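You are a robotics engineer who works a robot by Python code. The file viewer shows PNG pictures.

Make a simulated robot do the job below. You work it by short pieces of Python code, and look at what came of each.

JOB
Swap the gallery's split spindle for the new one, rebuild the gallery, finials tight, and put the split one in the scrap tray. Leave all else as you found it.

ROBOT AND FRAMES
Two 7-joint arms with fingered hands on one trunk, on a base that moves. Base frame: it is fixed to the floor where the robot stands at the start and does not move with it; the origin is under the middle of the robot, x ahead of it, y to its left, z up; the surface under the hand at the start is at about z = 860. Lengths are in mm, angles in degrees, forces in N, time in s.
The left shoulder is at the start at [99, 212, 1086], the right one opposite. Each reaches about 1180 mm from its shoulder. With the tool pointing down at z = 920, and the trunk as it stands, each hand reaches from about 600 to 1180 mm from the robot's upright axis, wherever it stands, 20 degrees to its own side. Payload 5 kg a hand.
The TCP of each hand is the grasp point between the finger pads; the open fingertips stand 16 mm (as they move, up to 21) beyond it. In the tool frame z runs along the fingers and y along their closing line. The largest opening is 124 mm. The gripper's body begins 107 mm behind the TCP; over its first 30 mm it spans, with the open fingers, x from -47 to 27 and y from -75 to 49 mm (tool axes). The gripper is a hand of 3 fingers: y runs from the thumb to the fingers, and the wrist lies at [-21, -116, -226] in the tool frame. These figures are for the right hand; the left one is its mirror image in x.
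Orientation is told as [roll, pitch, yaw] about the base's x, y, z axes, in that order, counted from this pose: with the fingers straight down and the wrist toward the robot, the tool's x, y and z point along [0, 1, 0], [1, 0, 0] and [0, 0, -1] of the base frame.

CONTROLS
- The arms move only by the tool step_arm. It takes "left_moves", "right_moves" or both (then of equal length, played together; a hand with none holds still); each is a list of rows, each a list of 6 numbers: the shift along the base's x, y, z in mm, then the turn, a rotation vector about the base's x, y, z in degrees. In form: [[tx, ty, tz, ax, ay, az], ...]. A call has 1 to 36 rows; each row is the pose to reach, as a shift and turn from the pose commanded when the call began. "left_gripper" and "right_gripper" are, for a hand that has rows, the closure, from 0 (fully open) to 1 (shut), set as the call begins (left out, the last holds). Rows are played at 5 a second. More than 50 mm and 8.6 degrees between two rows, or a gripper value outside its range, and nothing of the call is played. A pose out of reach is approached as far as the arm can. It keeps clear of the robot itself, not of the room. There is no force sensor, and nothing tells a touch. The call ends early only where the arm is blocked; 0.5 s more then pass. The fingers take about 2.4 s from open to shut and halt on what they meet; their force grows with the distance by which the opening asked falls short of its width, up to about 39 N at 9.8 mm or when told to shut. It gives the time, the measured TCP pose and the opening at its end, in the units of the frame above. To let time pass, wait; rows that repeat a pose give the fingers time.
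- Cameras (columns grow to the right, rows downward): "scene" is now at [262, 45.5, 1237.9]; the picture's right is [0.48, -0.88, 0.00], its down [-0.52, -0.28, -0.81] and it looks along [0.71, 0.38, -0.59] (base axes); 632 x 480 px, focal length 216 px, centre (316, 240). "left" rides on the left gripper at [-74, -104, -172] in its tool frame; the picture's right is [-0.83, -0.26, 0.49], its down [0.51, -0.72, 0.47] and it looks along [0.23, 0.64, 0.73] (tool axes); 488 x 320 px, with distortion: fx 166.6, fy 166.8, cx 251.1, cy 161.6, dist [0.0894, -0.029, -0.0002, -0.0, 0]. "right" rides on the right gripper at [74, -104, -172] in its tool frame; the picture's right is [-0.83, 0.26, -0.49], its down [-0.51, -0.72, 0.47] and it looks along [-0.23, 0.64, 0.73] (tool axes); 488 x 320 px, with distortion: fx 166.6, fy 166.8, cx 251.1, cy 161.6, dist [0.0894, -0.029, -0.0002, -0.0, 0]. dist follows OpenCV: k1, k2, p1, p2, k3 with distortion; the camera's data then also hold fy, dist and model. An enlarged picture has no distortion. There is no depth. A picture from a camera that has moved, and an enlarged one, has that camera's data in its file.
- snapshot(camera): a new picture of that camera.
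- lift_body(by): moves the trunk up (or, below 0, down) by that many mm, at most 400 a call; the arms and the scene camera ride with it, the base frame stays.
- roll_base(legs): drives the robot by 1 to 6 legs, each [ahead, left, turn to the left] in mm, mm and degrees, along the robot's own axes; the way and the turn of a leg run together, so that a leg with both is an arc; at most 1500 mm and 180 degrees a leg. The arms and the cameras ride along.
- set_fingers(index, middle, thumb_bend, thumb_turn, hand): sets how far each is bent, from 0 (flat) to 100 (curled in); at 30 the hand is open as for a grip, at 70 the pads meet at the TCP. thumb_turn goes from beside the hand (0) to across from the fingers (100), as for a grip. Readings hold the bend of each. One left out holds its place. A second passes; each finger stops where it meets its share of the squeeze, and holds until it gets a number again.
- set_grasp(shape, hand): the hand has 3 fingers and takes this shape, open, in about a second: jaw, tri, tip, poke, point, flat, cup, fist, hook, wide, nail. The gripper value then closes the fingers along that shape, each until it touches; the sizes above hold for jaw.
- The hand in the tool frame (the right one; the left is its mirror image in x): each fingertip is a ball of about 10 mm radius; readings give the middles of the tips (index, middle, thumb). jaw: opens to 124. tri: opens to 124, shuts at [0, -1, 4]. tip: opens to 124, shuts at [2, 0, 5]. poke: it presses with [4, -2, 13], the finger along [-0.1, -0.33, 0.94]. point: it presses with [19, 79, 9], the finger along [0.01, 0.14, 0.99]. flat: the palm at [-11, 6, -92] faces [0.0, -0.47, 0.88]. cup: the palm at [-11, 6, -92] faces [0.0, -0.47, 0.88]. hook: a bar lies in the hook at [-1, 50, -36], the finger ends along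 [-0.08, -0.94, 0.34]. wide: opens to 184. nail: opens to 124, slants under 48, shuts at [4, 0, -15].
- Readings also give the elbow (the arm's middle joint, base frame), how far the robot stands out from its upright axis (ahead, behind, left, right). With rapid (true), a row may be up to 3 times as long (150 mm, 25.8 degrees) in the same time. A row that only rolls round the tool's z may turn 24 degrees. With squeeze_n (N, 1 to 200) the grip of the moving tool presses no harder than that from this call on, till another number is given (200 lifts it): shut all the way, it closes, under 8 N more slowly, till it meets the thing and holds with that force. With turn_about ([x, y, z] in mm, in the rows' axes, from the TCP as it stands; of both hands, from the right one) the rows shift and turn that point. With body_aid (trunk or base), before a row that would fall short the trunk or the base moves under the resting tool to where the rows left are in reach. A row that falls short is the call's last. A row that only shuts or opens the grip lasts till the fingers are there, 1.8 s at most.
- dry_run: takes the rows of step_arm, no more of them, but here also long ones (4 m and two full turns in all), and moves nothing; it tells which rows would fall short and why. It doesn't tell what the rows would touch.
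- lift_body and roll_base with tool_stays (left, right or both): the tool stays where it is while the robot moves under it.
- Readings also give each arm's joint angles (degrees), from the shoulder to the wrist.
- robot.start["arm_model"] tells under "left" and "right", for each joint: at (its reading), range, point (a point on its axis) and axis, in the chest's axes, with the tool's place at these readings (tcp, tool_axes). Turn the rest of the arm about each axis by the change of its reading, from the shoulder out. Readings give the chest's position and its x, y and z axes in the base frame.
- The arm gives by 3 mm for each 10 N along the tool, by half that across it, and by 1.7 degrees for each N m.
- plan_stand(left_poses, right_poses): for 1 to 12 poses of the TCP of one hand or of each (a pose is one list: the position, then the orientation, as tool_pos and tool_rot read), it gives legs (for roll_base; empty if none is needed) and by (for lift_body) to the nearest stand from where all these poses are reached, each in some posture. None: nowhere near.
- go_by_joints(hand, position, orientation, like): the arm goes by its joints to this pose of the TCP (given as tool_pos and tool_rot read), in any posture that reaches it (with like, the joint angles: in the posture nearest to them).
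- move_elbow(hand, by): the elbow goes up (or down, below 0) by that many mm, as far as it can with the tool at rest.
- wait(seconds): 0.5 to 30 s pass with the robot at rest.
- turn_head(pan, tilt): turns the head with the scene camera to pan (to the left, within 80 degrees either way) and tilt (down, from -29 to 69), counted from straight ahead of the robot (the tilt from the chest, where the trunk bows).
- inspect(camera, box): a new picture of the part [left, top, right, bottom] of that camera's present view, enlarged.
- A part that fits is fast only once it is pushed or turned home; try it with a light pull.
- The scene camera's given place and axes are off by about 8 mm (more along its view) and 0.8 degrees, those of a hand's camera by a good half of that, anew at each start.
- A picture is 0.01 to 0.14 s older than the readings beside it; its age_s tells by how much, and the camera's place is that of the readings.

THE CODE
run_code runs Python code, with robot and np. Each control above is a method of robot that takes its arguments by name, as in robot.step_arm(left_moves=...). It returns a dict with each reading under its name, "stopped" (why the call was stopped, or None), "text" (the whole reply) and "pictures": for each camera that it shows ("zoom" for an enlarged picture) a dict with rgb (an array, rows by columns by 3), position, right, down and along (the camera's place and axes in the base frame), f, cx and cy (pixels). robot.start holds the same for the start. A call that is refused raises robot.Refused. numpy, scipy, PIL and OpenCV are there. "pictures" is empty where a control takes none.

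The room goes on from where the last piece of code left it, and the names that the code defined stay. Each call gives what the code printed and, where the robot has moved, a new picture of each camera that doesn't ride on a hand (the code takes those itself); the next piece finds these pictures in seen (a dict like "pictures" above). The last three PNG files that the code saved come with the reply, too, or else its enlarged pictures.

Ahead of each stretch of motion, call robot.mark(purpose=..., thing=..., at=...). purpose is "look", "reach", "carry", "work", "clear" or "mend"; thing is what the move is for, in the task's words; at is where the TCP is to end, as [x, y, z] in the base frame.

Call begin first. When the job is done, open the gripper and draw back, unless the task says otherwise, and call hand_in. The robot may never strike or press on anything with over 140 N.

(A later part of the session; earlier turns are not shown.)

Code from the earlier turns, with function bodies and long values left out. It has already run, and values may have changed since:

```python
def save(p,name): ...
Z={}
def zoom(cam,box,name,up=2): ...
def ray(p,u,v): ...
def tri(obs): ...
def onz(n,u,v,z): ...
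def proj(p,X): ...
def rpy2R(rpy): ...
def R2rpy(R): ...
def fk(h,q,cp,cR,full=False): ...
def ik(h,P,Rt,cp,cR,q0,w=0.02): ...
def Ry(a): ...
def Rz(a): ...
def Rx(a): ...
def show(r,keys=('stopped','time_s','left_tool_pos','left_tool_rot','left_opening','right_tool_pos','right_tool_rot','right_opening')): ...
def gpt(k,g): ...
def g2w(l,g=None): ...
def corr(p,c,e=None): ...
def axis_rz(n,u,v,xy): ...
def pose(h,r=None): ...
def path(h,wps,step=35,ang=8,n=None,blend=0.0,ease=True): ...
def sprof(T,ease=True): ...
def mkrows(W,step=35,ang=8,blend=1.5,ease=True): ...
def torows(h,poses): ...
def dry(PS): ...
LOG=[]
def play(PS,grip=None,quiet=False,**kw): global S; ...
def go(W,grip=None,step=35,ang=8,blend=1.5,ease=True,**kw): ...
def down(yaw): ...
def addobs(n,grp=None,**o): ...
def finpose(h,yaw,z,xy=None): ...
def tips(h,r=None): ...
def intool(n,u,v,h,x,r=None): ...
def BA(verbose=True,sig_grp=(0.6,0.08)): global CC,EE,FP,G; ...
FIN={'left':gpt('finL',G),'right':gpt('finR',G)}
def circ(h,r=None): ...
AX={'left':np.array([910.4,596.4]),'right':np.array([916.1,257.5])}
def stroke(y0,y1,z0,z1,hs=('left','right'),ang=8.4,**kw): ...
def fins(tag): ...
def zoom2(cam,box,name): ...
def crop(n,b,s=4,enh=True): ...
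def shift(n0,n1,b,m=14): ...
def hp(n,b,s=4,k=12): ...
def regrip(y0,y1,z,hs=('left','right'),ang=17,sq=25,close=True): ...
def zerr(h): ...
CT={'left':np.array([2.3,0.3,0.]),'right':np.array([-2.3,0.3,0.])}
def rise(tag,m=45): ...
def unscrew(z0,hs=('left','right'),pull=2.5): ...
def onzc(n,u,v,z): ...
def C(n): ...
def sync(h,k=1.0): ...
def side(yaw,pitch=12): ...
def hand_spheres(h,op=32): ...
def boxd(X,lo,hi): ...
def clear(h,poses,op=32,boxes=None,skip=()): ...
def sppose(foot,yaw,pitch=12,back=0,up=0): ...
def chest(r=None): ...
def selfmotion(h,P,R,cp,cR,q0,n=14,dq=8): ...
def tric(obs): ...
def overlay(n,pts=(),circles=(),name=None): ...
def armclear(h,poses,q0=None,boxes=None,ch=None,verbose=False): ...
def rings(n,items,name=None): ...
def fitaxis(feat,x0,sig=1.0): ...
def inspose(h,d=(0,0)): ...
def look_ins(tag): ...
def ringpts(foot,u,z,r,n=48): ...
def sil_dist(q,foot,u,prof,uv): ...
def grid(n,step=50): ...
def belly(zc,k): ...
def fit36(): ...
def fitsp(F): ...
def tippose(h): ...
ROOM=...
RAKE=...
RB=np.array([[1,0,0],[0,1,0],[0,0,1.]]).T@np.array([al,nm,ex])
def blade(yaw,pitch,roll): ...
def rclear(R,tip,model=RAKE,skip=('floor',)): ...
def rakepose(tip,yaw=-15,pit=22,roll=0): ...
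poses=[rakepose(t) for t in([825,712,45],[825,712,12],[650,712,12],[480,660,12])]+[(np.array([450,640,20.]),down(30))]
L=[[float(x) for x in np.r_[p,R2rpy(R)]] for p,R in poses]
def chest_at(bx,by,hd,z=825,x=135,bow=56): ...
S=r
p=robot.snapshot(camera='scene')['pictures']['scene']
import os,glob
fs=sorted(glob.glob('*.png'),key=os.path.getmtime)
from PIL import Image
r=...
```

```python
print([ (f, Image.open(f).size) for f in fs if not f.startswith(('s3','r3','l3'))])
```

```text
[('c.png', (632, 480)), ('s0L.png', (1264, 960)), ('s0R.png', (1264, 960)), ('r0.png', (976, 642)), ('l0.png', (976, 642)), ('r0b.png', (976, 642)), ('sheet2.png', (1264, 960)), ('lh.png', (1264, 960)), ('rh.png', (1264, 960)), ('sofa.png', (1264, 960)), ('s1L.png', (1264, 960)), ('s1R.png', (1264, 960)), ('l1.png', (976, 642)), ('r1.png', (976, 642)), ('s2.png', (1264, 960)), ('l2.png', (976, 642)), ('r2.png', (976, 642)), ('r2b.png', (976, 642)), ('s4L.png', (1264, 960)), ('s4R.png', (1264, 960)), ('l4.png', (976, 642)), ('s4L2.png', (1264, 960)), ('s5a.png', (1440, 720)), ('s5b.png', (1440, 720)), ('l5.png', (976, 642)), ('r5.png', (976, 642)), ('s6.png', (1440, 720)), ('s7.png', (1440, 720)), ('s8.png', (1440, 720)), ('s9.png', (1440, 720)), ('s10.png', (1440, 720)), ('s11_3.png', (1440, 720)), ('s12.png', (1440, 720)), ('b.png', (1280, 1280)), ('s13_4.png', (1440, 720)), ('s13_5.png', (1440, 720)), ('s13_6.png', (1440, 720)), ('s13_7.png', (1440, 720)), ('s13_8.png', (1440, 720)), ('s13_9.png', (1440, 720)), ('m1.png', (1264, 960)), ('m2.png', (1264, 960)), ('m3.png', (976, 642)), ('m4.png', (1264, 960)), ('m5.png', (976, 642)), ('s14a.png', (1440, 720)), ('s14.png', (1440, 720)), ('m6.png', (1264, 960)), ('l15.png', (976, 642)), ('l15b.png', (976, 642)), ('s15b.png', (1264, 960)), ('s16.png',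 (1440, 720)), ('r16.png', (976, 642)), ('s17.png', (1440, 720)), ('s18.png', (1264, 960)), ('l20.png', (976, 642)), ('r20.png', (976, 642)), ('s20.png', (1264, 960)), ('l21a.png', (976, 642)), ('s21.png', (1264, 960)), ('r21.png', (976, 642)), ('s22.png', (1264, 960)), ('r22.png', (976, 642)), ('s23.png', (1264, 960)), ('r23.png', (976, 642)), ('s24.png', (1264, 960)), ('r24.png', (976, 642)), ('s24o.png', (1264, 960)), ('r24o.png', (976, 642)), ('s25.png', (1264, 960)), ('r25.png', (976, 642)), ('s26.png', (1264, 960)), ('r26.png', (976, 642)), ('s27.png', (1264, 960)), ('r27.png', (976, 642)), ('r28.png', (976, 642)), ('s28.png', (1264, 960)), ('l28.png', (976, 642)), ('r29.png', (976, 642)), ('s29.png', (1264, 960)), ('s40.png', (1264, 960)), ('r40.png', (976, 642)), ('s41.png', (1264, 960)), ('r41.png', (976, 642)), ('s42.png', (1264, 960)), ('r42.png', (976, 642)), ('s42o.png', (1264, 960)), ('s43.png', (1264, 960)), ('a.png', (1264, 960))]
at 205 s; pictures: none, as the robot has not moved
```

View /workdir/runs/start0/l15.png

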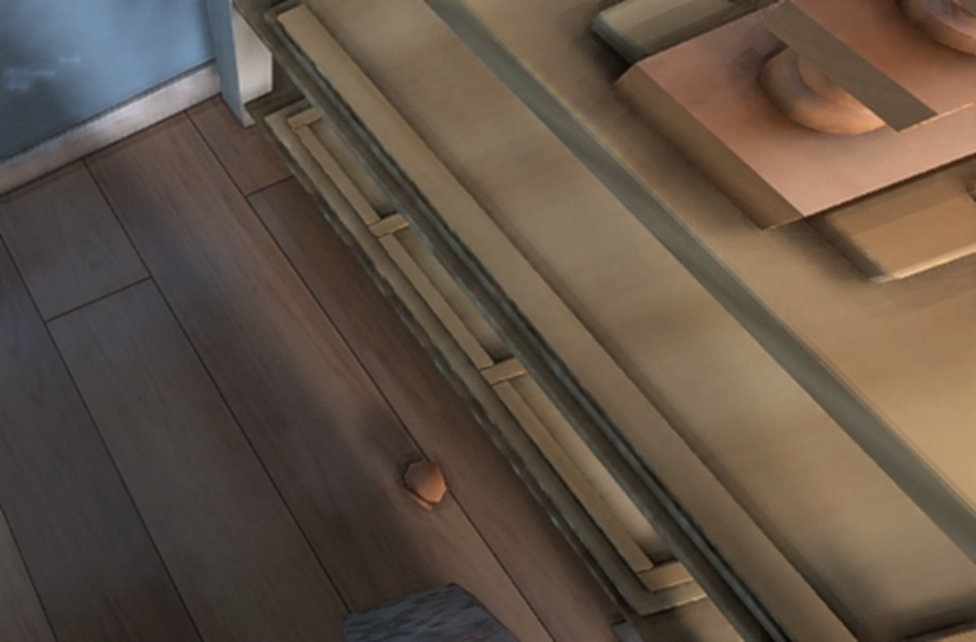

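View /workdir/runs/start0/l15b.png

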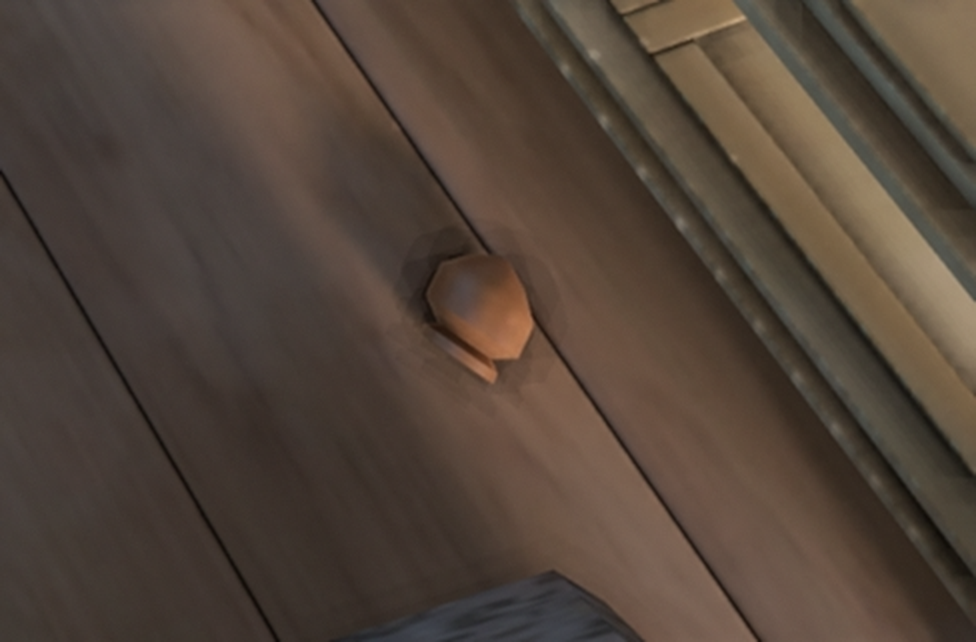

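View /workdir/runs/start0/m6.png

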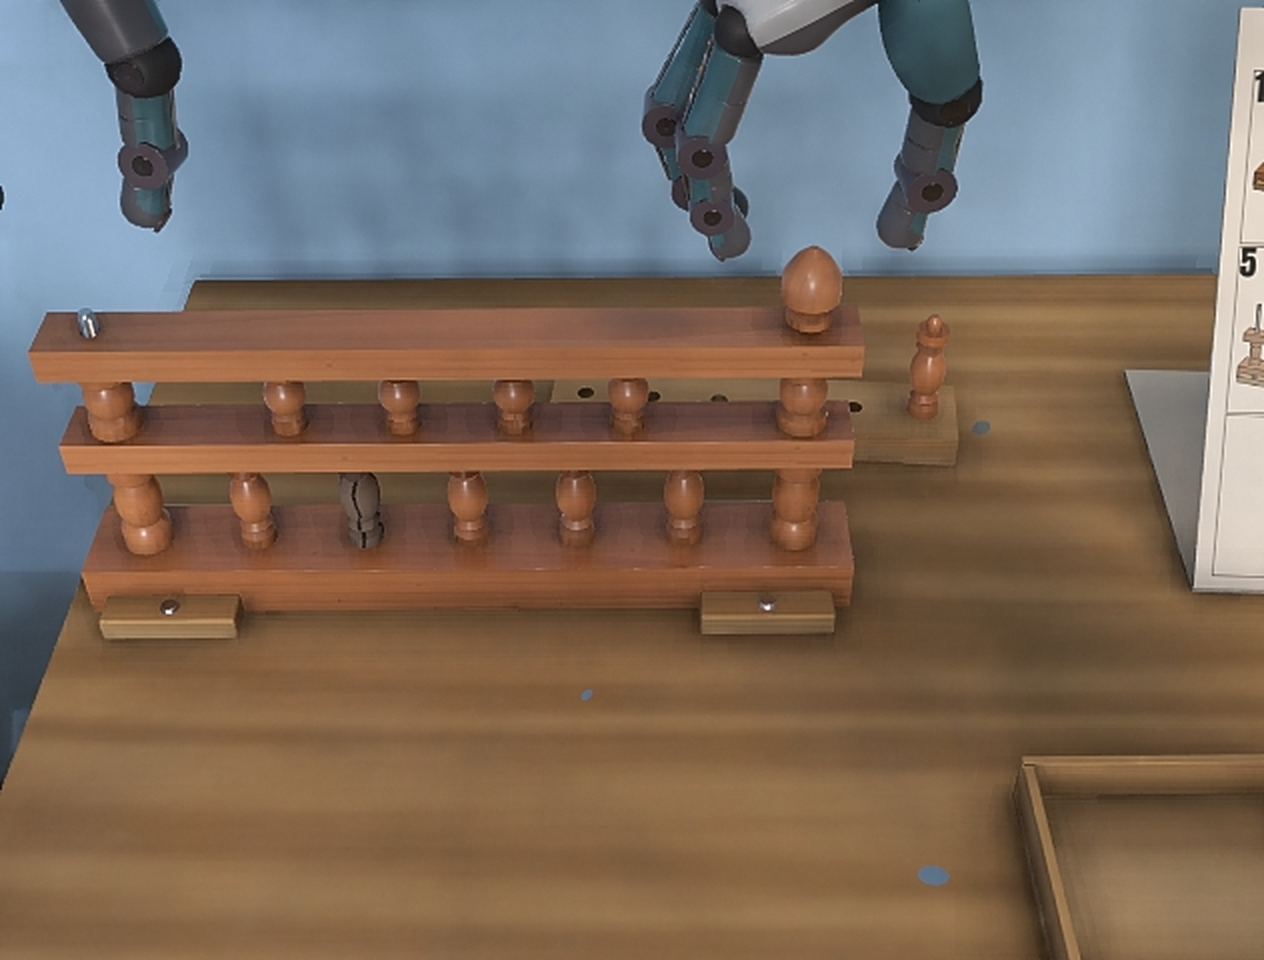

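View /workdir/runs/start0/sofa.png

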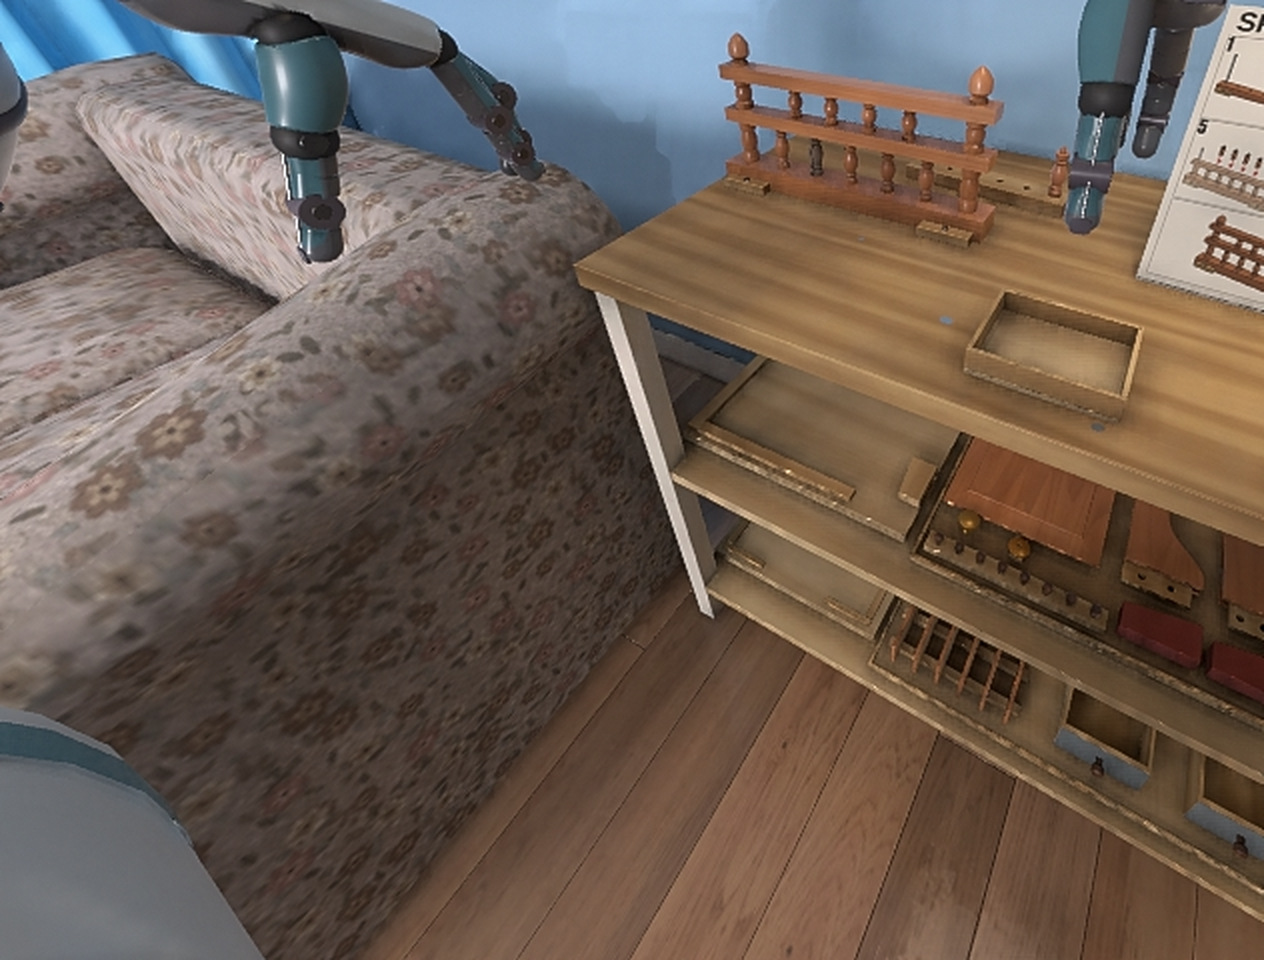

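View /workdir/runs/start0/c.png

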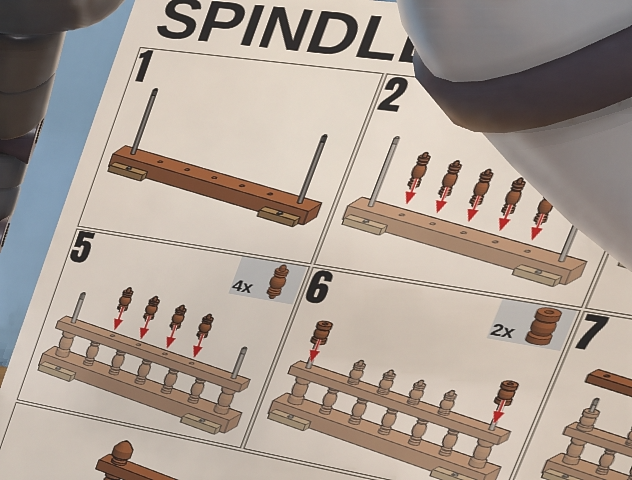

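View /workdir/runs/start0/m5.png

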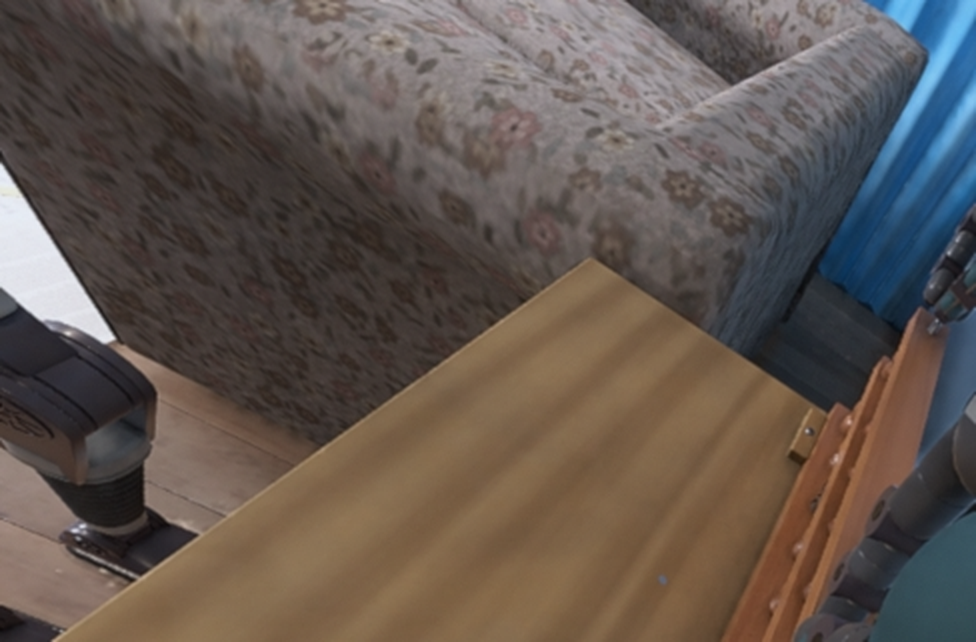

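View /workdir/runs/start0/m4.png

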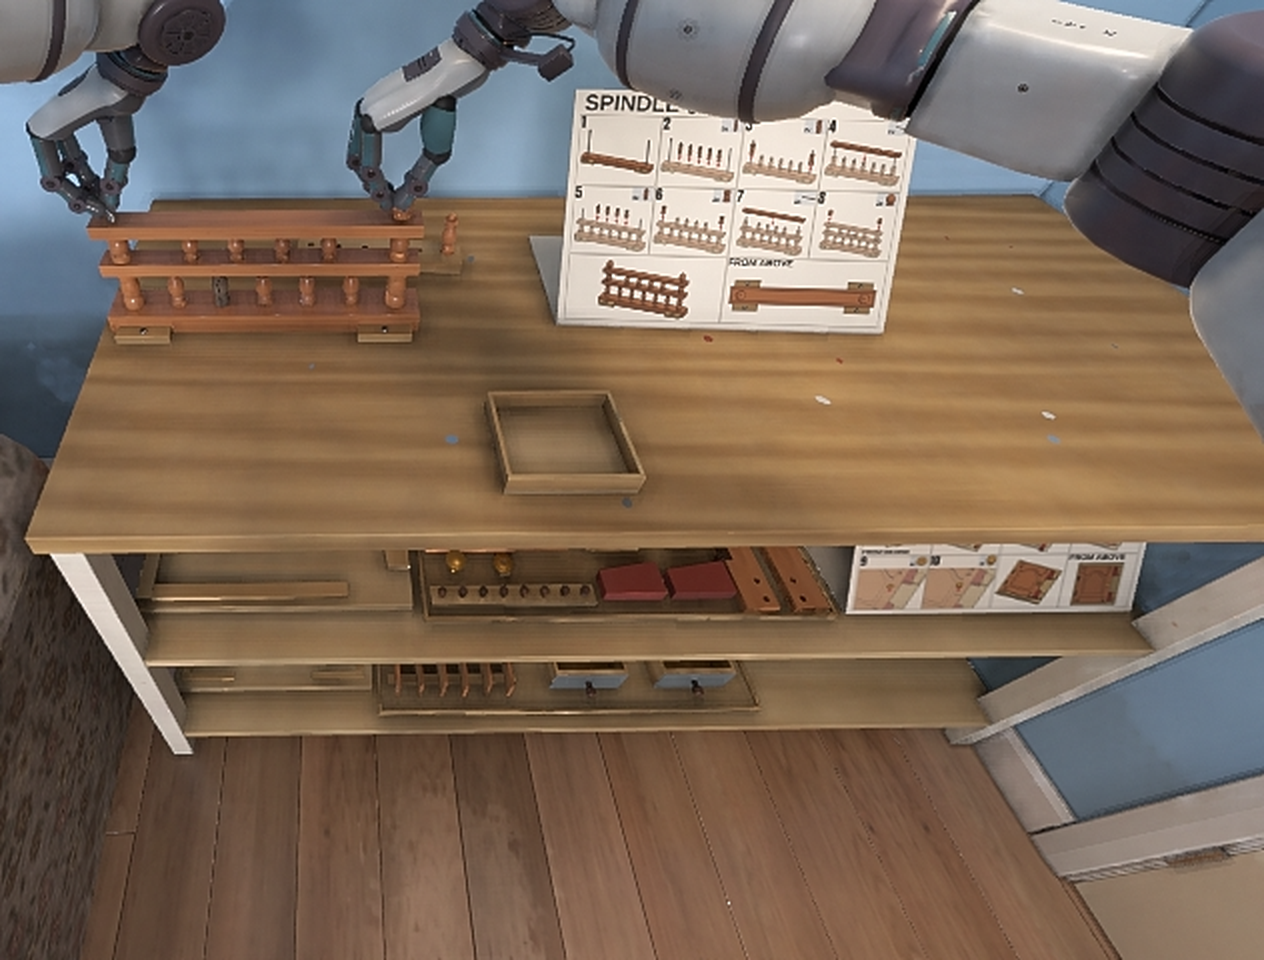

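View /workdir/runs/start0/s15b.png

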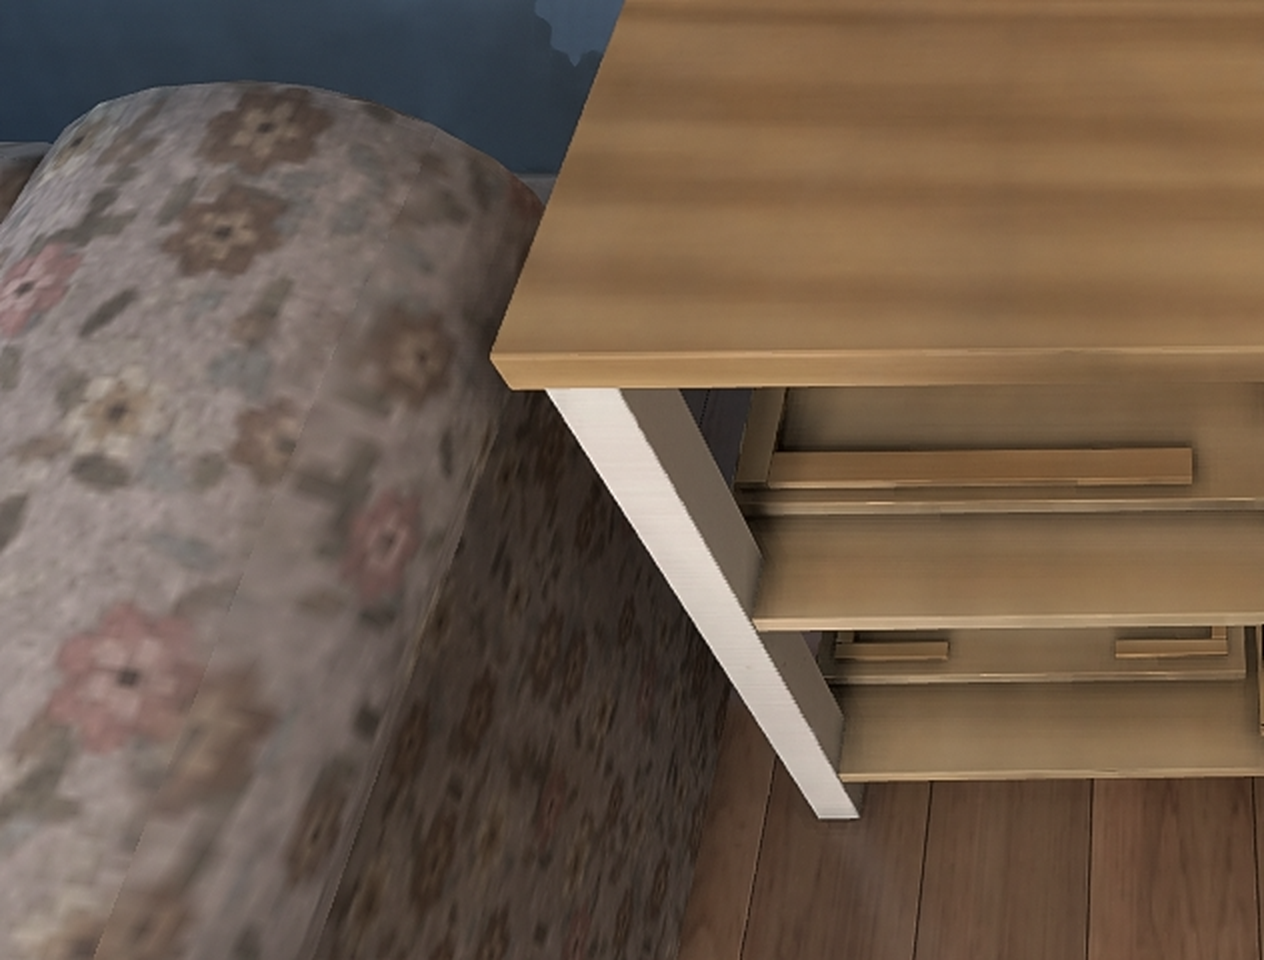

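```python
print(np.round(RB,3))
print(CT,AX,FIN)
for tip in([825,712,12],[650,712,12]):
    p,R=rakepose(tip);print(np.round(p),'wrist',np.round(p+R@np.array([-21,-116,-226])),rclear(R,np.array(tip,float)))
```

```text
[[ 0.    0.88  0.47]
 [ 0.   -0.47  0.88]
 [ 1.    0.    0.  ]]
{'left': array([2.3, 0.3, 0. ]), 'right': array([-2.3,  0.3,  0. ])} {'left': array([910.4, 596.4]), 'right': array([916.1, 257.5])} {'left': array([ 910.55,  595.9 , 1065.19]), 'right': array([ 916.4 ,  257.14, 1065.19])}
[780. 755.  51.] wrist [547. 668. 110.] {'leg': (11.0, 'palm2'), 'shelf1': (21.1, 'heel'), 'shelf2': (240.4, 'cam'), 'top': (605.8, 'cam'), 'sofa': (7.6, 'wrist'), 'armrest': (403.9, 'cam'), 'floor': (6.4, 'midP')}
[605. 755.  51.] wrist [372. 668. 110.] {'leg': (16.3, 'midP'), 'shelf1': (46.9, 't3'), 'shelf2': (300.1, 'cam'), 'top': (627.8, 'cam'), 'sofa': (7.6, 'wrist'), 'armrest': (403.9, 'cam'), 'floor': (6.4, 'midP')}
at 205 s; pictures: none, as the robot has not moved
```

```python
MY=np.diag([1,-1,1.]);MX=np.diag([-1,1,1.])
def bladeh(h,yaw,pit,roll=0):
    return blade(yaw,pit,roll) if h=='right' else MY@blade(-yaw,pit,roll)@MX
def mir(h): return np.array([1 if h=='right' else -1,1,1.])
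def rakeh(h,tip,yaw,pit,roll=0):
    R=bladeh(h,yaw,pit,roll);return (np.array(tip,float)-R@(np.array([-16,72,5.])*mir(h)),R)
def rclearh(h,P,model=RAKE,room=ROOM):
    p,R=P;out={}
    for n,c,r in model:
        X=p+R@(np.array(c,float)*mir(h))
        for b,(lo,hi) in room.items():
            if b=='floor' and n in('idx','mid','midD'): continue
            d=boxd(X,lo,hi)-r
            if b not in out or d<out[b][0]: out[b]=(round(float(d),1),n)
    return out
def torel(P,st):
    b=S['robot x, y, heading'];Rr=Rz(b[2]-st[2])
    return (np.array([b[0],b[1],0])+Rr@(P[0]-np.array([st[0],st[1],0])),Rr@P[1])
def pl(P): return [float(x) for x in np.r_[P[0],R2rpy(P[1])]]
for yaw in(-12,-8,-4,0,4):
  for ty in(672,680,688):
    o=[rclearh('left',rakeh('left',[x,ty,12],yaw,22)) for x in(825,790,750,710,680)]
    print(yaw,ty,{b:min(oo[b] for oo in o) for b in('leg','shelf1','sofa','floor')})
r=robot.plan_stand(right_poses=[pl(torel(rakeh('right',[x,712,12],-15,22),(50,120,90))) for x in(825,650)]);print(r)
```

```text
-12 672 {'leg': (28.4, 'mid'), 'shelf1': (72.5, 'idx'), 'sofa': (-160.9, 'wrist'), 'floor': (6.4, 'midP')}
-12 680 {'leg': (36.1, 'mid'), 'shelf1': (76.6, 'idx'), 'sofa': (-166.4, 'wrist'), 'floor': (6.4, 'midP')}
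-12 688 {'leg': (43.9, 'mid'), 'shelf1': (81.2, 'idx'), 'sofa': (-166.4, 'wrist'), 'floor': (6.4, 'midP')}
-8 672 {'leg': (28.4, 'mid'), 'shelf1': (72.8, 'idx'), 'sofa': (-144.6, 'wrist'), 'floor': (6.4, 'midP')}
-8 680 {'leg': (36.1, 'mid'), 'shelf1': (76.9, 'idx'), 'sofa': (-152.6, 'wrist'), 'floor': (6.4, 'midP')}
-8 688 {'leg': (43.9, 'mid'), 'shelf1': (81.5, 'idx'), 'sofa': (-160.6, 'wrist'), 'floor': (6.4, 'midP')}
-4 672 {'leg': (28.4, 'mid'), 'shelf1': (73.1, 'idx'), 'sofa': (-127.6, 'wrist'), 'floor': (6.4, 'midP')}
-4 680 {'leg': (36.1, 'mid'), 'shelf1': (77.2, 'idx'), 'sofa': (-135.6, 'wrist'), 'floor': (6.4, 'midP')}
-4 688 {'leg': (43.9, 'mid'), 'shelf1': (81.9, 'idx'), 'sofa': (-143.6, 'wrist'), 'floor': (6.4, 'midP')}
0 672 {'leg': (28.4, 'mid'), 'shelf1': (67.4, 't1'), 'sofa': (-110.0, 'wrist'), 'floor': (6.4, 'midP')}
0 680 {'leg': (36.1, 'mid'), 'shelf1': (75.4, 't1'), 'sofa': (-118.0, 'wrist'), 'floor': (6.4, 'midP')}
0 688 {'leg': (43.9, 'mid'), 'shelf1': (82.2, 'idx'), 'sofa': (-126.0, 'wrist'), 'floor': (6.4, 'midP')}
4 672 {'leg': (28.4, 'mid'), 'shelf1': (58.4, 't1'), 'sofa': (-91.8, 'wrist'), 'floor': (6.4, 'midP')}
4 680 {'leg': (36.1, 'mid'), 'shelf1': (66.4, 't1'), 'sofa': (-99.8, 'wrist'), 'floor': (6.4, 'midP')}
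4 688 {'leg': (43.9, 'mid'), 'shelf1': (74.4, 't1'), 'sofa': (-107.8, 'wrist'), 'floor': (6.4, 'midP')}
{'stopped': None, 'text': 'legs: [[225.0, -150.0, 0.0]]\nby: -400.0', 'legs': [[225.0, -150.0, 0.0]], 'by': -400.0, 'pictures': {}}
at 205 s; pictures: scene
```

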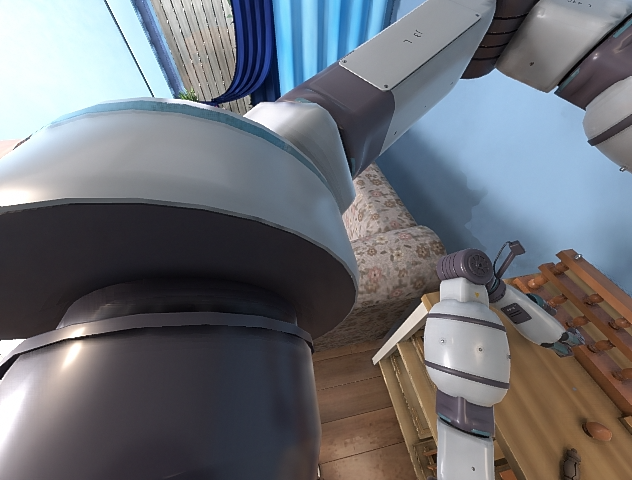

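```python
for yaw in(16,19,22,25):
  for ty in(666,674,682):
    o=[rclearh('left',rakeh('left',[x,ty,12],yaw,22)) for x in(825,790,750,710,680)]
    p,R=rakeh('left',[825,ty,12],yaw,22)
    print(yaw,ty,{b:min(oo[b] for oo in o) for b in('leg','shelf1','sofa','floor')},np.round(p+R@np.array([21,-116,-226])))
def stand_for(h,Ps,st):
    r=robot.plan_stand(**{h+'_poses':[pl(torel(P,st)) for P in Ps]})
    if r.get('legs') is None: return None
    x,y,hd=st
    for a,l,t in r['legs']:
        d=Rz(hd)@np.array([a,l,0]);x+=d[0];y+=d[1];hd+=t
    return (round(x),round(y),round(hd)),r['by'],r['legs']
PL_=[rakeh('left',[x,672,12],21,22) for x in(825,650)];PR_=[rakeh('right',[x,712,12],-15,22) for x in(825,650)]
for st in[(119,330,0),(0,330,0),(100,250,-20),(100,200,20),(200,200,0),(80,200,45),(200,150,45),(200,200,70),(200,250,90)]:
    print(st,'L',stand_for('left',PL_,st),'R',stand_for('right',PR_,st))
```

```text
16 666 {'leg': (20.3, 't1'), 'shelf1': (24.6, 't1'), 'sofa': (-28.7, 'wrist'), 'floor': (6.4, 'midP')} [547. 705. 110.]
16 674 {'leg': (28.3, 't1'), 'shelf1': (32.6, 't1'), 'sofa': (-36.7, 'wrist'), 'floor': (6.4, 'midP')} [547. 713. 110.]
16 682 {'leg': (36.3, 't1'), 'shelf1': (40.5, 't1'), 'sofa': (-44.7, 'wrist'), 'floor': (6.4, 'midP')} [547. 721. 110.]
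19 666 {'leg': (13.2, 't1'), 'shelf1': (17.6, 't1'), 'sofa': (-14.1, 'wrist'), 'floor': (6.4, 'midP')} [545. 690. 110.]
19 674 {'leg': (21.2, 't1'), 'shelf1': (25.5, 't1'), 'sofa': (-22.1, 'wrist'), 'floor': (6.4, 'midP')} [545. 698. 110.]
19 682 {'leg': (29.2, 't1'), 'shelf1': (33.5, 't1'), 'sofa': (-30.1, 'wrist'), 'floor': (6.4, 'midP')} [545. 706. 110.]
22 666 {'leg': (5.6, 'cam'), 'shelf1': (10.6, 't1'), 'sofa': (0.6, 'wrist'), 'floor': (6.4, 'midP')} [544. 675. 110.]
22 674 {'leg': (13.0, 'heel'), 'shelf1': (18.5, 't1'), 'sofa': (-7.4, 'wrist'), 'floor': (6.4, 'midP')} [544. 683. 110.]
22 682 {'leg': (20.2, 'heel'), 'shelf1': (26.4, 't1'), 'sofa': (-15.4, 'wrist'), 'floor': (6.4, 'midP')} [544. 691. 110.]
25 666 {'leg': (-4.5, 'cam'), 'shelf1': (3.7, 't1'), 'sofa': (11.0, 'midP'), 'floor': (6.4, 'midP')} [544. 661. 110.]
25 674 {'leg': (2.7, 'cam'), 'shelf1': (10.2, 'cam'), 'sofa': (3.0, 'midP'), 'floor': (6.4, 'midP')} [544. 669. 110.]
25 682 {'leg': (9.8, 'heel'), 'shelf1': (17.2, 'cam'), 'sofa': (-5.0, 'midP'), 'floor': (6.4, 'midP')} [544. 677. 110.]
(119, 330, 0) L ((194, 405, 0), -400.0, [[75.0, 75.0, 0.0]]) R ((194, 405, 90), -400.0, [[75.0, 75.0, 0.0], [0.0, 0.0, 90.0]])
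(0, 330, 0) L ((225, 405, 0), -400.0, [[225.0, 75.0, 0.0]]) R ((150, 405, 90), -400.0, [[150.0, 75.0, 0.0], [0.0, 0.0, 90.0]])
(100, 250, -20) L ((126, 320, -20), -400.0, [[0.0, 75.0, 0.0]]) R ((126, 320, 70), -400.0, [[0.0, 75.0, 0.0], [0.0, 0.0, 90.0]])
(100, 200, 20) L ((286, 347, 20), -400.0, [[225.0, 75.0, 0.0]]) R ((215, 322, 80), -400.0, [[150.0, 75.0, 0.0], [0.0, 0.0, 60.0]])
(200, 200, 0) L ((275, 275, 0), -400.0, [[75.0, 75.0, 0.0]]) R ((200, 275, 90), -400.0, [[0.0, 75.0, 0.0], [0.0, 0.0, 90.0]])
(80, 200, 45) L ((292, 306, 30), -400.0, [[225.0, -75.0, 0.0], [0.0, 0.0, -15.0]]) R ((186, 412, 75), -400.0, [[225.0, 75.0, 0.0], [0.0, 0.0, 30.0]])
(200, 150, 45) L ((359, 309, 45), -400.0, [[225.0, 0.0, 0.0]]) R ((306, 362, 105), -400.0, [[225.0, 75.0, 0.0], [0.0, 0.0, 60.0]])
(200, 200, 70) L ((418, 360, 55), -400.0, [[225.0, -150.0, 0.0], [0.0, 0.0, -15.0]]) R ((181, 367, 85), -400.0, [[150.0, 75.0, 0.0], [0.0, 0.0, 15.0]])
(200, 250, 90) L ((500, 325, 60), -400.0, [[75.0, -300.0, 0.0], [0.0, 0.0, -30.0]]) R ((200, 400, 90), -400.0, [[150.0, 0.0, 0.0]])
at 205 s; pictures: scene
```

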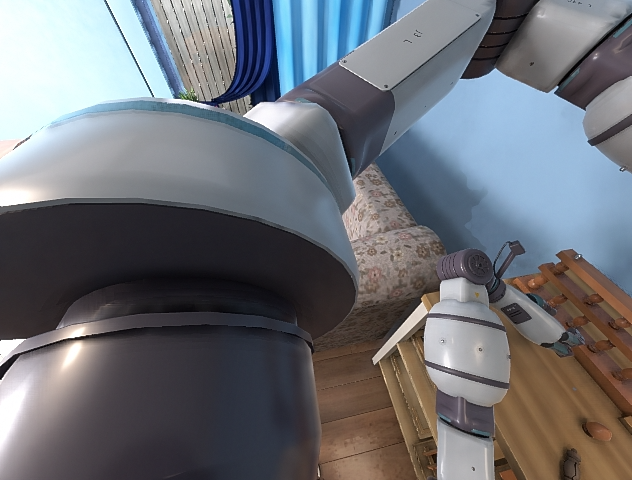

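```python
for c,r in LOG:
    hs=list(c)
    s='t%.1f '%r['time_s']
    for h in hs:
        s+=' | %s %s %s op%.0f q%s el%s'%(h[0],np.round(r[h+'_tool_pos'],1),np.round(r[h+'_tool_rot']),r[h+'_opening'],np.round(r[h+'_joint angles']).astype(int),np.round(r[h+'_elbow']).astype(int))
    if r['time_s']<32 or 88<r['time_s']<160: print(s)
```

```text
t12.2  | l [ 911.7  596.9 1104.5] [ -0.  -0. -90.] op59 q[-45 135  58  75 146 -68 -77] el[ 522  857 1397] | r [ 919.9  260.  1103.1] [ -0.   0. -90.] op59 q[ 126   16 -104   77   84 -114  145] el[ 642   20 1371]
t14.4  | l [ 906.6  596.6 1046.6] [  0.  -0. -90.] op59 q[-48 134  58  77 145 -63 -79] el[ 523  862 1373] | r [ 920.1  257.6 1047.4] [ -0.   0. -90.] op59 q[ 129   14 -116   78   90 -104  148] el[ 638   31 1393]
t15.8  | l [ 905.8  596.2 1048.8] [  0.  -0. -90.] op28 q[-48 134  58  77 145 -63 -79] el[ 523  862 1373] | r [ 919.8  256.4 1049.3] [ -0.   0. -90.] op21 q[ 129   14 -115   78   90 -104  148] el[ 640   34 1391]
t19.3  | l [ 911.1  592.5 1048.3] [-0. -0.  0.] op18 q[-24 144  25 105  73 -30  76] el[ 489  810 1532] | r [ 916.3  262.3 1048.2] [-0. -0.  0.] op15 q[ 134   33 -118  103   65  -58   80] el[ 575 -118 1419]
t22.4  | l [ 914.9  596.2 1048.3] [ 0. -0. 90.] op17 q[ -49  147   61   88   82 -101  140] el[ 586  775 1396] | r [ 911.   256.2 1048.9] [-0. -0. 90.] op15 q[117  36 -97  80 124 -62 -56] el[ 589 -138 1305]
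t27.9  | l [ 906.1  596.6 1049.2] [ -0.  -0. -90.] op50 q[-55 131  70  77 136 -67 -74] el[ 520  875 1337] | r [ 919.1  257.4 1049.9] [  0.   0. -90.] op48 q[ 129   14 -116   78   91 -104  148] el[ 641   35 1398]
t30.1  | l [ 904.6  595.2 1047.8] [ -0.  -0. -90.] op19 q[-55 131  70  77 136 -67 -74] el[ 520  875 1337] | r [ 920.1  256.1 1049.2] [  0.   0. -90.] op17 q[ 129   14 -116   78   91 -104  148] el[ 641   35 1398]
t89.8  | l [ 907.5  598.  1051.5] [  0.   0. -90.] op20 q[-57 132  70  76 136 -67 -75] el[ 518  875 1346] | r [ 917.5  257.2 1050.9] [ -0.   0. -90.] op20 q[ 126   14 -114   77   89 -105  148] el[ 637   30 1391]
t93.7  | l [ 914.6  595.1 1050.1] [ 0.  0. 90.] op18 q[ -51  147   61   87   82 -101  140] el[ 582  775 1403] | r [ 915.7  254.6 1052.6] [-0. -0. 90.] op19 q[115  35 -96  78 123 -62 -56] el[ 585 -133 1306]
t99.2  | l [ 906.4  595.7 1051.4] [  0.  -0. -90.] op50 q[-57 132  70  76 137 -67 -75] el[ 519  873 1348] | r [ 916.5  257.2 1052.7] [ -0.   0. -90.] op49 q[ 126   14 -115   77   89 -105  148] el[ 639   33 1396]
t102.2  | l [ 906.2  596.1 1051. ] [ -0.  -0. -90.] op18 q[-57 132  70  76 137 -67 -75] el[ 519  873 1348] | r [ 916.9  258.  1051.5] [ -0.   0. -90.] op17 q[ 126   14 -115   77   89 -105  148] el[ 641   33 1393]
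t106.0  | l [ 912.9  595.7 1053.8] [-0. -0. 90.] op17 q[ -51  147   62   87   81 -101  140] el[ 584  774 1402] | r [ 915.3  255.9 1055. ] [-0. -0. 90.] op17 q[115  35 -96  78 124 -62 -57] el[ 586 -132 1312]
t111.5  | l [ 907.5  597.4 1050.7] [  0.  -0. -90.] op48 q[-58 132  71  76 136 -67 -75] el[ 521  872 1341] | r [ 918.3  257.  1052.1] [  0.   0. -90.] op51 q[ 126   14 -114   77   89 -105  147] el[ 636   33 1393]
t114.3  | l [ 907.9  597.3 1051. ] [  0.  -0. -90.] op19 q[-58 132  71  76 136 -67 -75] el[ 521  872 1341] | r [ 918.4  256.9 1051.8] [ -0.   0. -90.] op18 q[ 126   14 -114   77   89 -105  148] el[ 636   33 1393]
t118.2  | l [ 909.   597.6 1054.9] [ 0.  0. 90.] op0 q[ -52  147   62   87   81 -101  139] el[ 581  773 1398] | r [ 911.2  261.8 1064.6] [-0. -0. 90.] op7 q[113  35 -94  79 122 -63 -55] el[ 585 -130 1309]
t120.6  | l [ 912.9  596.3 1069.8] [-0.  0. 90.] op0 q[ -51  147   63   87   82 -102  139] el[ 582  776 1406] | r [ 908.8  261.3 1068.1] [-0. -0. 90.] op7 q[114  35 -94  79 122 -63 -55] el[ 585 -131 1308]
t123.9  | l [ 912.3  594.3 1099.9] [ 0.  0. 90.] op54 q[ -49  147   63   87   83 -104  138] el[ 577  778 1423] | r [ 911.9  258.6 1090.9] [-0.  0. 90.] op55 q[115  35 -93  79 122 -65 -54] el[ 583 -130 1316]
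t128.5  | l [ 990.1  852.  1108.7] [-0.  0. -0.] op54 q[-49 120  66  76  91 -49  17] el[ 437  939 1364]
t131.7  | r [ 915.8  259.4 1052.6] [0. 0. 0.] op55 q[ 132   33 -118  102   64  -58   80] el[ 577 -118 1414]
t133.8  | r [ 915.8  259.3 1052.8] [0. 0. 0.] op15 q[ 132   33 -118  102   64  -58   80] el[ 577 -118 1414]
t134.9  | r [ 914.6  259.6 1057.1] [0. 0. 0.] op17 q[ 132   33 -117  102   64  -59   80] el[ 576 -121 1417]
t136.1  | r [ 914.   258.4 1083.4] [0. 0. 0.] op17 q[ 133   34 -117  102   67  -60   78] el[ 566 -120 1432]
t139.2  | r [792.9 299.7 893.4] [0. 0. 0.] op17 q[ 119   30 -122  115   42  -64  104] el[ 602 -102 1332]
t140.3  | r [794.2 301.2 882.9] [0. 0. 0.] op17 q[ 119   30 -123  114   41  -64  104] el[ 608  -96 1326]
t141.8  | r [794.3 301.3 882.9] [0. 0. 0.] op48 q[ 119   30 -123  114   41  -64  104] el[ 604  -99 1330]
t146.8  | r [833.4 488.8 935.8] [ 78.  -0. -94.] op48 q[  59   -6  -71   81  -50 -115  167] el[470 204 924] | l [ 913.9  426.1 1060.9] [ 0. -0.  1.] op54 q[-50 143  64 104  64 -60  78] el[ 562  803 1410]
t148.4  | l [915.6 426.7 963.9] [ 0. -0.  1.] op54 q[-56 144  61 102  55 -56  84] el[ 581  790 1361]
t150.2  | l [915.8 426.5 964.2] [ 0. -0.  1.] op25 q[-56 144  61 102  54 -56  84] el[ 581  790 1361]
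t151.6  | l [914.8 426.8 974.5] [ 0. -0.  1.] op24 q[-55 144  61 102  56 -56  84] el[ 580  795 1368]
t153.1  | l [915.2 427.6 996.3] [-1. -0.  1.] op24 q[-55 143  63 103  57 -57  82] el[ 574  800 1371]
t155.3  | r [880.2 485.8 923.3] [ 75.  -0. -94.] op33 q[  64   -6  -73   75  -40 -114  171] el[502 203 954]
t156.6  | r [909.1 483.2 923.3] [ 75.  -0. -94.] op33 q[  66   -7  -72   71  -39 -111  172] el[514 210 966]
t158.0  | r [908.6 483.2 923.5] [ 75.  -0. -94.] op16 q[  66   -7  -72   71  -39 -111  172] el[515 209 965]
t159.2  | r [909.8 481.3 937.3] [ 75.  -0. -94.] op16 q[  68   -6  -74   72  -36 -113  172] el[523 202 977]
at 205 s; pictures: none, as the robot has not moved
```

```python
robot.mark(purpose='look',thing='right finial',at=[794,300,883])
S=robot.turn_head(pan=0,tilt=40)
cp,cR=chest()
q0=np.array(S['right_joint angles']);q1,e=ik('right',np.array([794.3,300.5,935]),down(0),cp,cR,np.array([119,30,-122,115,42,-64,104.]));print(np.round(q1),e)
Ps=[]
for s in np.linspace(0,1,13):
    P,R,pts=fk('right',q0+(q1-q0)*s,cp,cR,True);Ps.append((P,R));print(np.round(P),np.round(R2rpy(R)),np.round(pts[3]),np.round(pts[5]))
print(clear('right',Ps,50))
zoom('scene',[230,170,400,340],'s44');overlay('s44',pts=[np.array([794.4,297.3,859.7+41]),np.r_[AX['right'],1036.6],np.r_[AX['left'],1036.6]])
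zoom('left',[370,240,460,310],'l44');overlay('l44',pts=[np.array([794.4,297.3,859.7+41])],circles=[(np.array([794.4,297.3,859.7+20.5]),14)])
```

```text
[ 123.   31. -121.  117.   46.  -65.  102.] 0.0009476786652102371
[829. 485. 943.] [ 64.   0. -94.] [441. 228. 912.] [ 626.  614. 1025.]
[851. 511. 967.] [ 63.  -3. -83.] [479. 201. 934.] [ 626.  604. 1044.]
[864. 535. 983.] [ 61.  -8. -72.] [515. 174. 961.] [ 627.  591. 1057.]
[871. 552. 992.] [ 57. -13. -61.] [546. 146. 992.] [ 629.  574. 1068.]
[872. 560. 993.] [ 52. -17. -51.] [ 574.  118. 1028.] [ 632.  554. 1076.]
[871. 558. 988.] [ 45. -21. -41.] [ 596.   89. 1066.] [ 637.  530. 1083.]
[867. 546. 978.] [ 36. -22. -30.] [ 613.   61. 1107.] [ 643.  502. 1089.]
[862. 522. 965.] [ 28. -22. -21.] [ 625.   32. 1150.] [ 651.  471. 1097.]
[855. 488. 952.] [ 19. -20. -13.] [ 630.    3. 1194.] [ 659.  437. 1106.]
[846. 446. 942.] [ 12. -16.  -7.] [ 630.  -25. 1238.] [ 666.  400. 1116.]
[833. 399. 935.] [  7. -12.  -3.] [ 624.  -53. 1280.] [ 673.  361. 1129.]
[816. 349. 933.] [ 2. -6. -1.] [ 612.  -81. 1321.] [ 677.  320. 1144.]
[794. 301. 935.] [ 0. -0. -0.] [ 595. -108. 1359.] [ 678.  279. 1161.]
{'table': (54.2, 'thb', 10), 'gal': (-25.4, 'idx', 5), 'finial': (25.2, 'mid', 12), 'sheet': (228.6, 'kn2', 12), 'tray': (126.9, 'mid', 12), 'split': (43.6, 'thb', 12)}
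s44 (480, 632, 3) {'position': array([ 323.5,  328. , 1457.3]), 'right': array([-0., -1.,  0.]), 'down': array([-0.64,  0.  , -0.77]), 'along': array([ 0.77, -0.  , -0.64]), 'f': np.float64(611.1), 'cx': np.float64(318.8), 'cy': np.float64(197.6), 'age_s': np.float64(0.025), 'up': np.int64(2)}
l44 (321, 488, 3) {'position': array([ 811.1,  350.5, 1261.2]), 'right': array([-0.25, -0.83, -0.49]), 'down': array([-0.73,  0.5 , -0.47]), 'along': array([ 0.64,  0.24, -0.73]), 'f': np.float64(802.3), 'cx': np.float64(-500.0), 'cy': np.float64(-353.3), 'age_s': np.float64(0.029), 'up': np.int64(2)}
at 207 s; pictures: scene, s44o.png, l44.png, l44o.png
```

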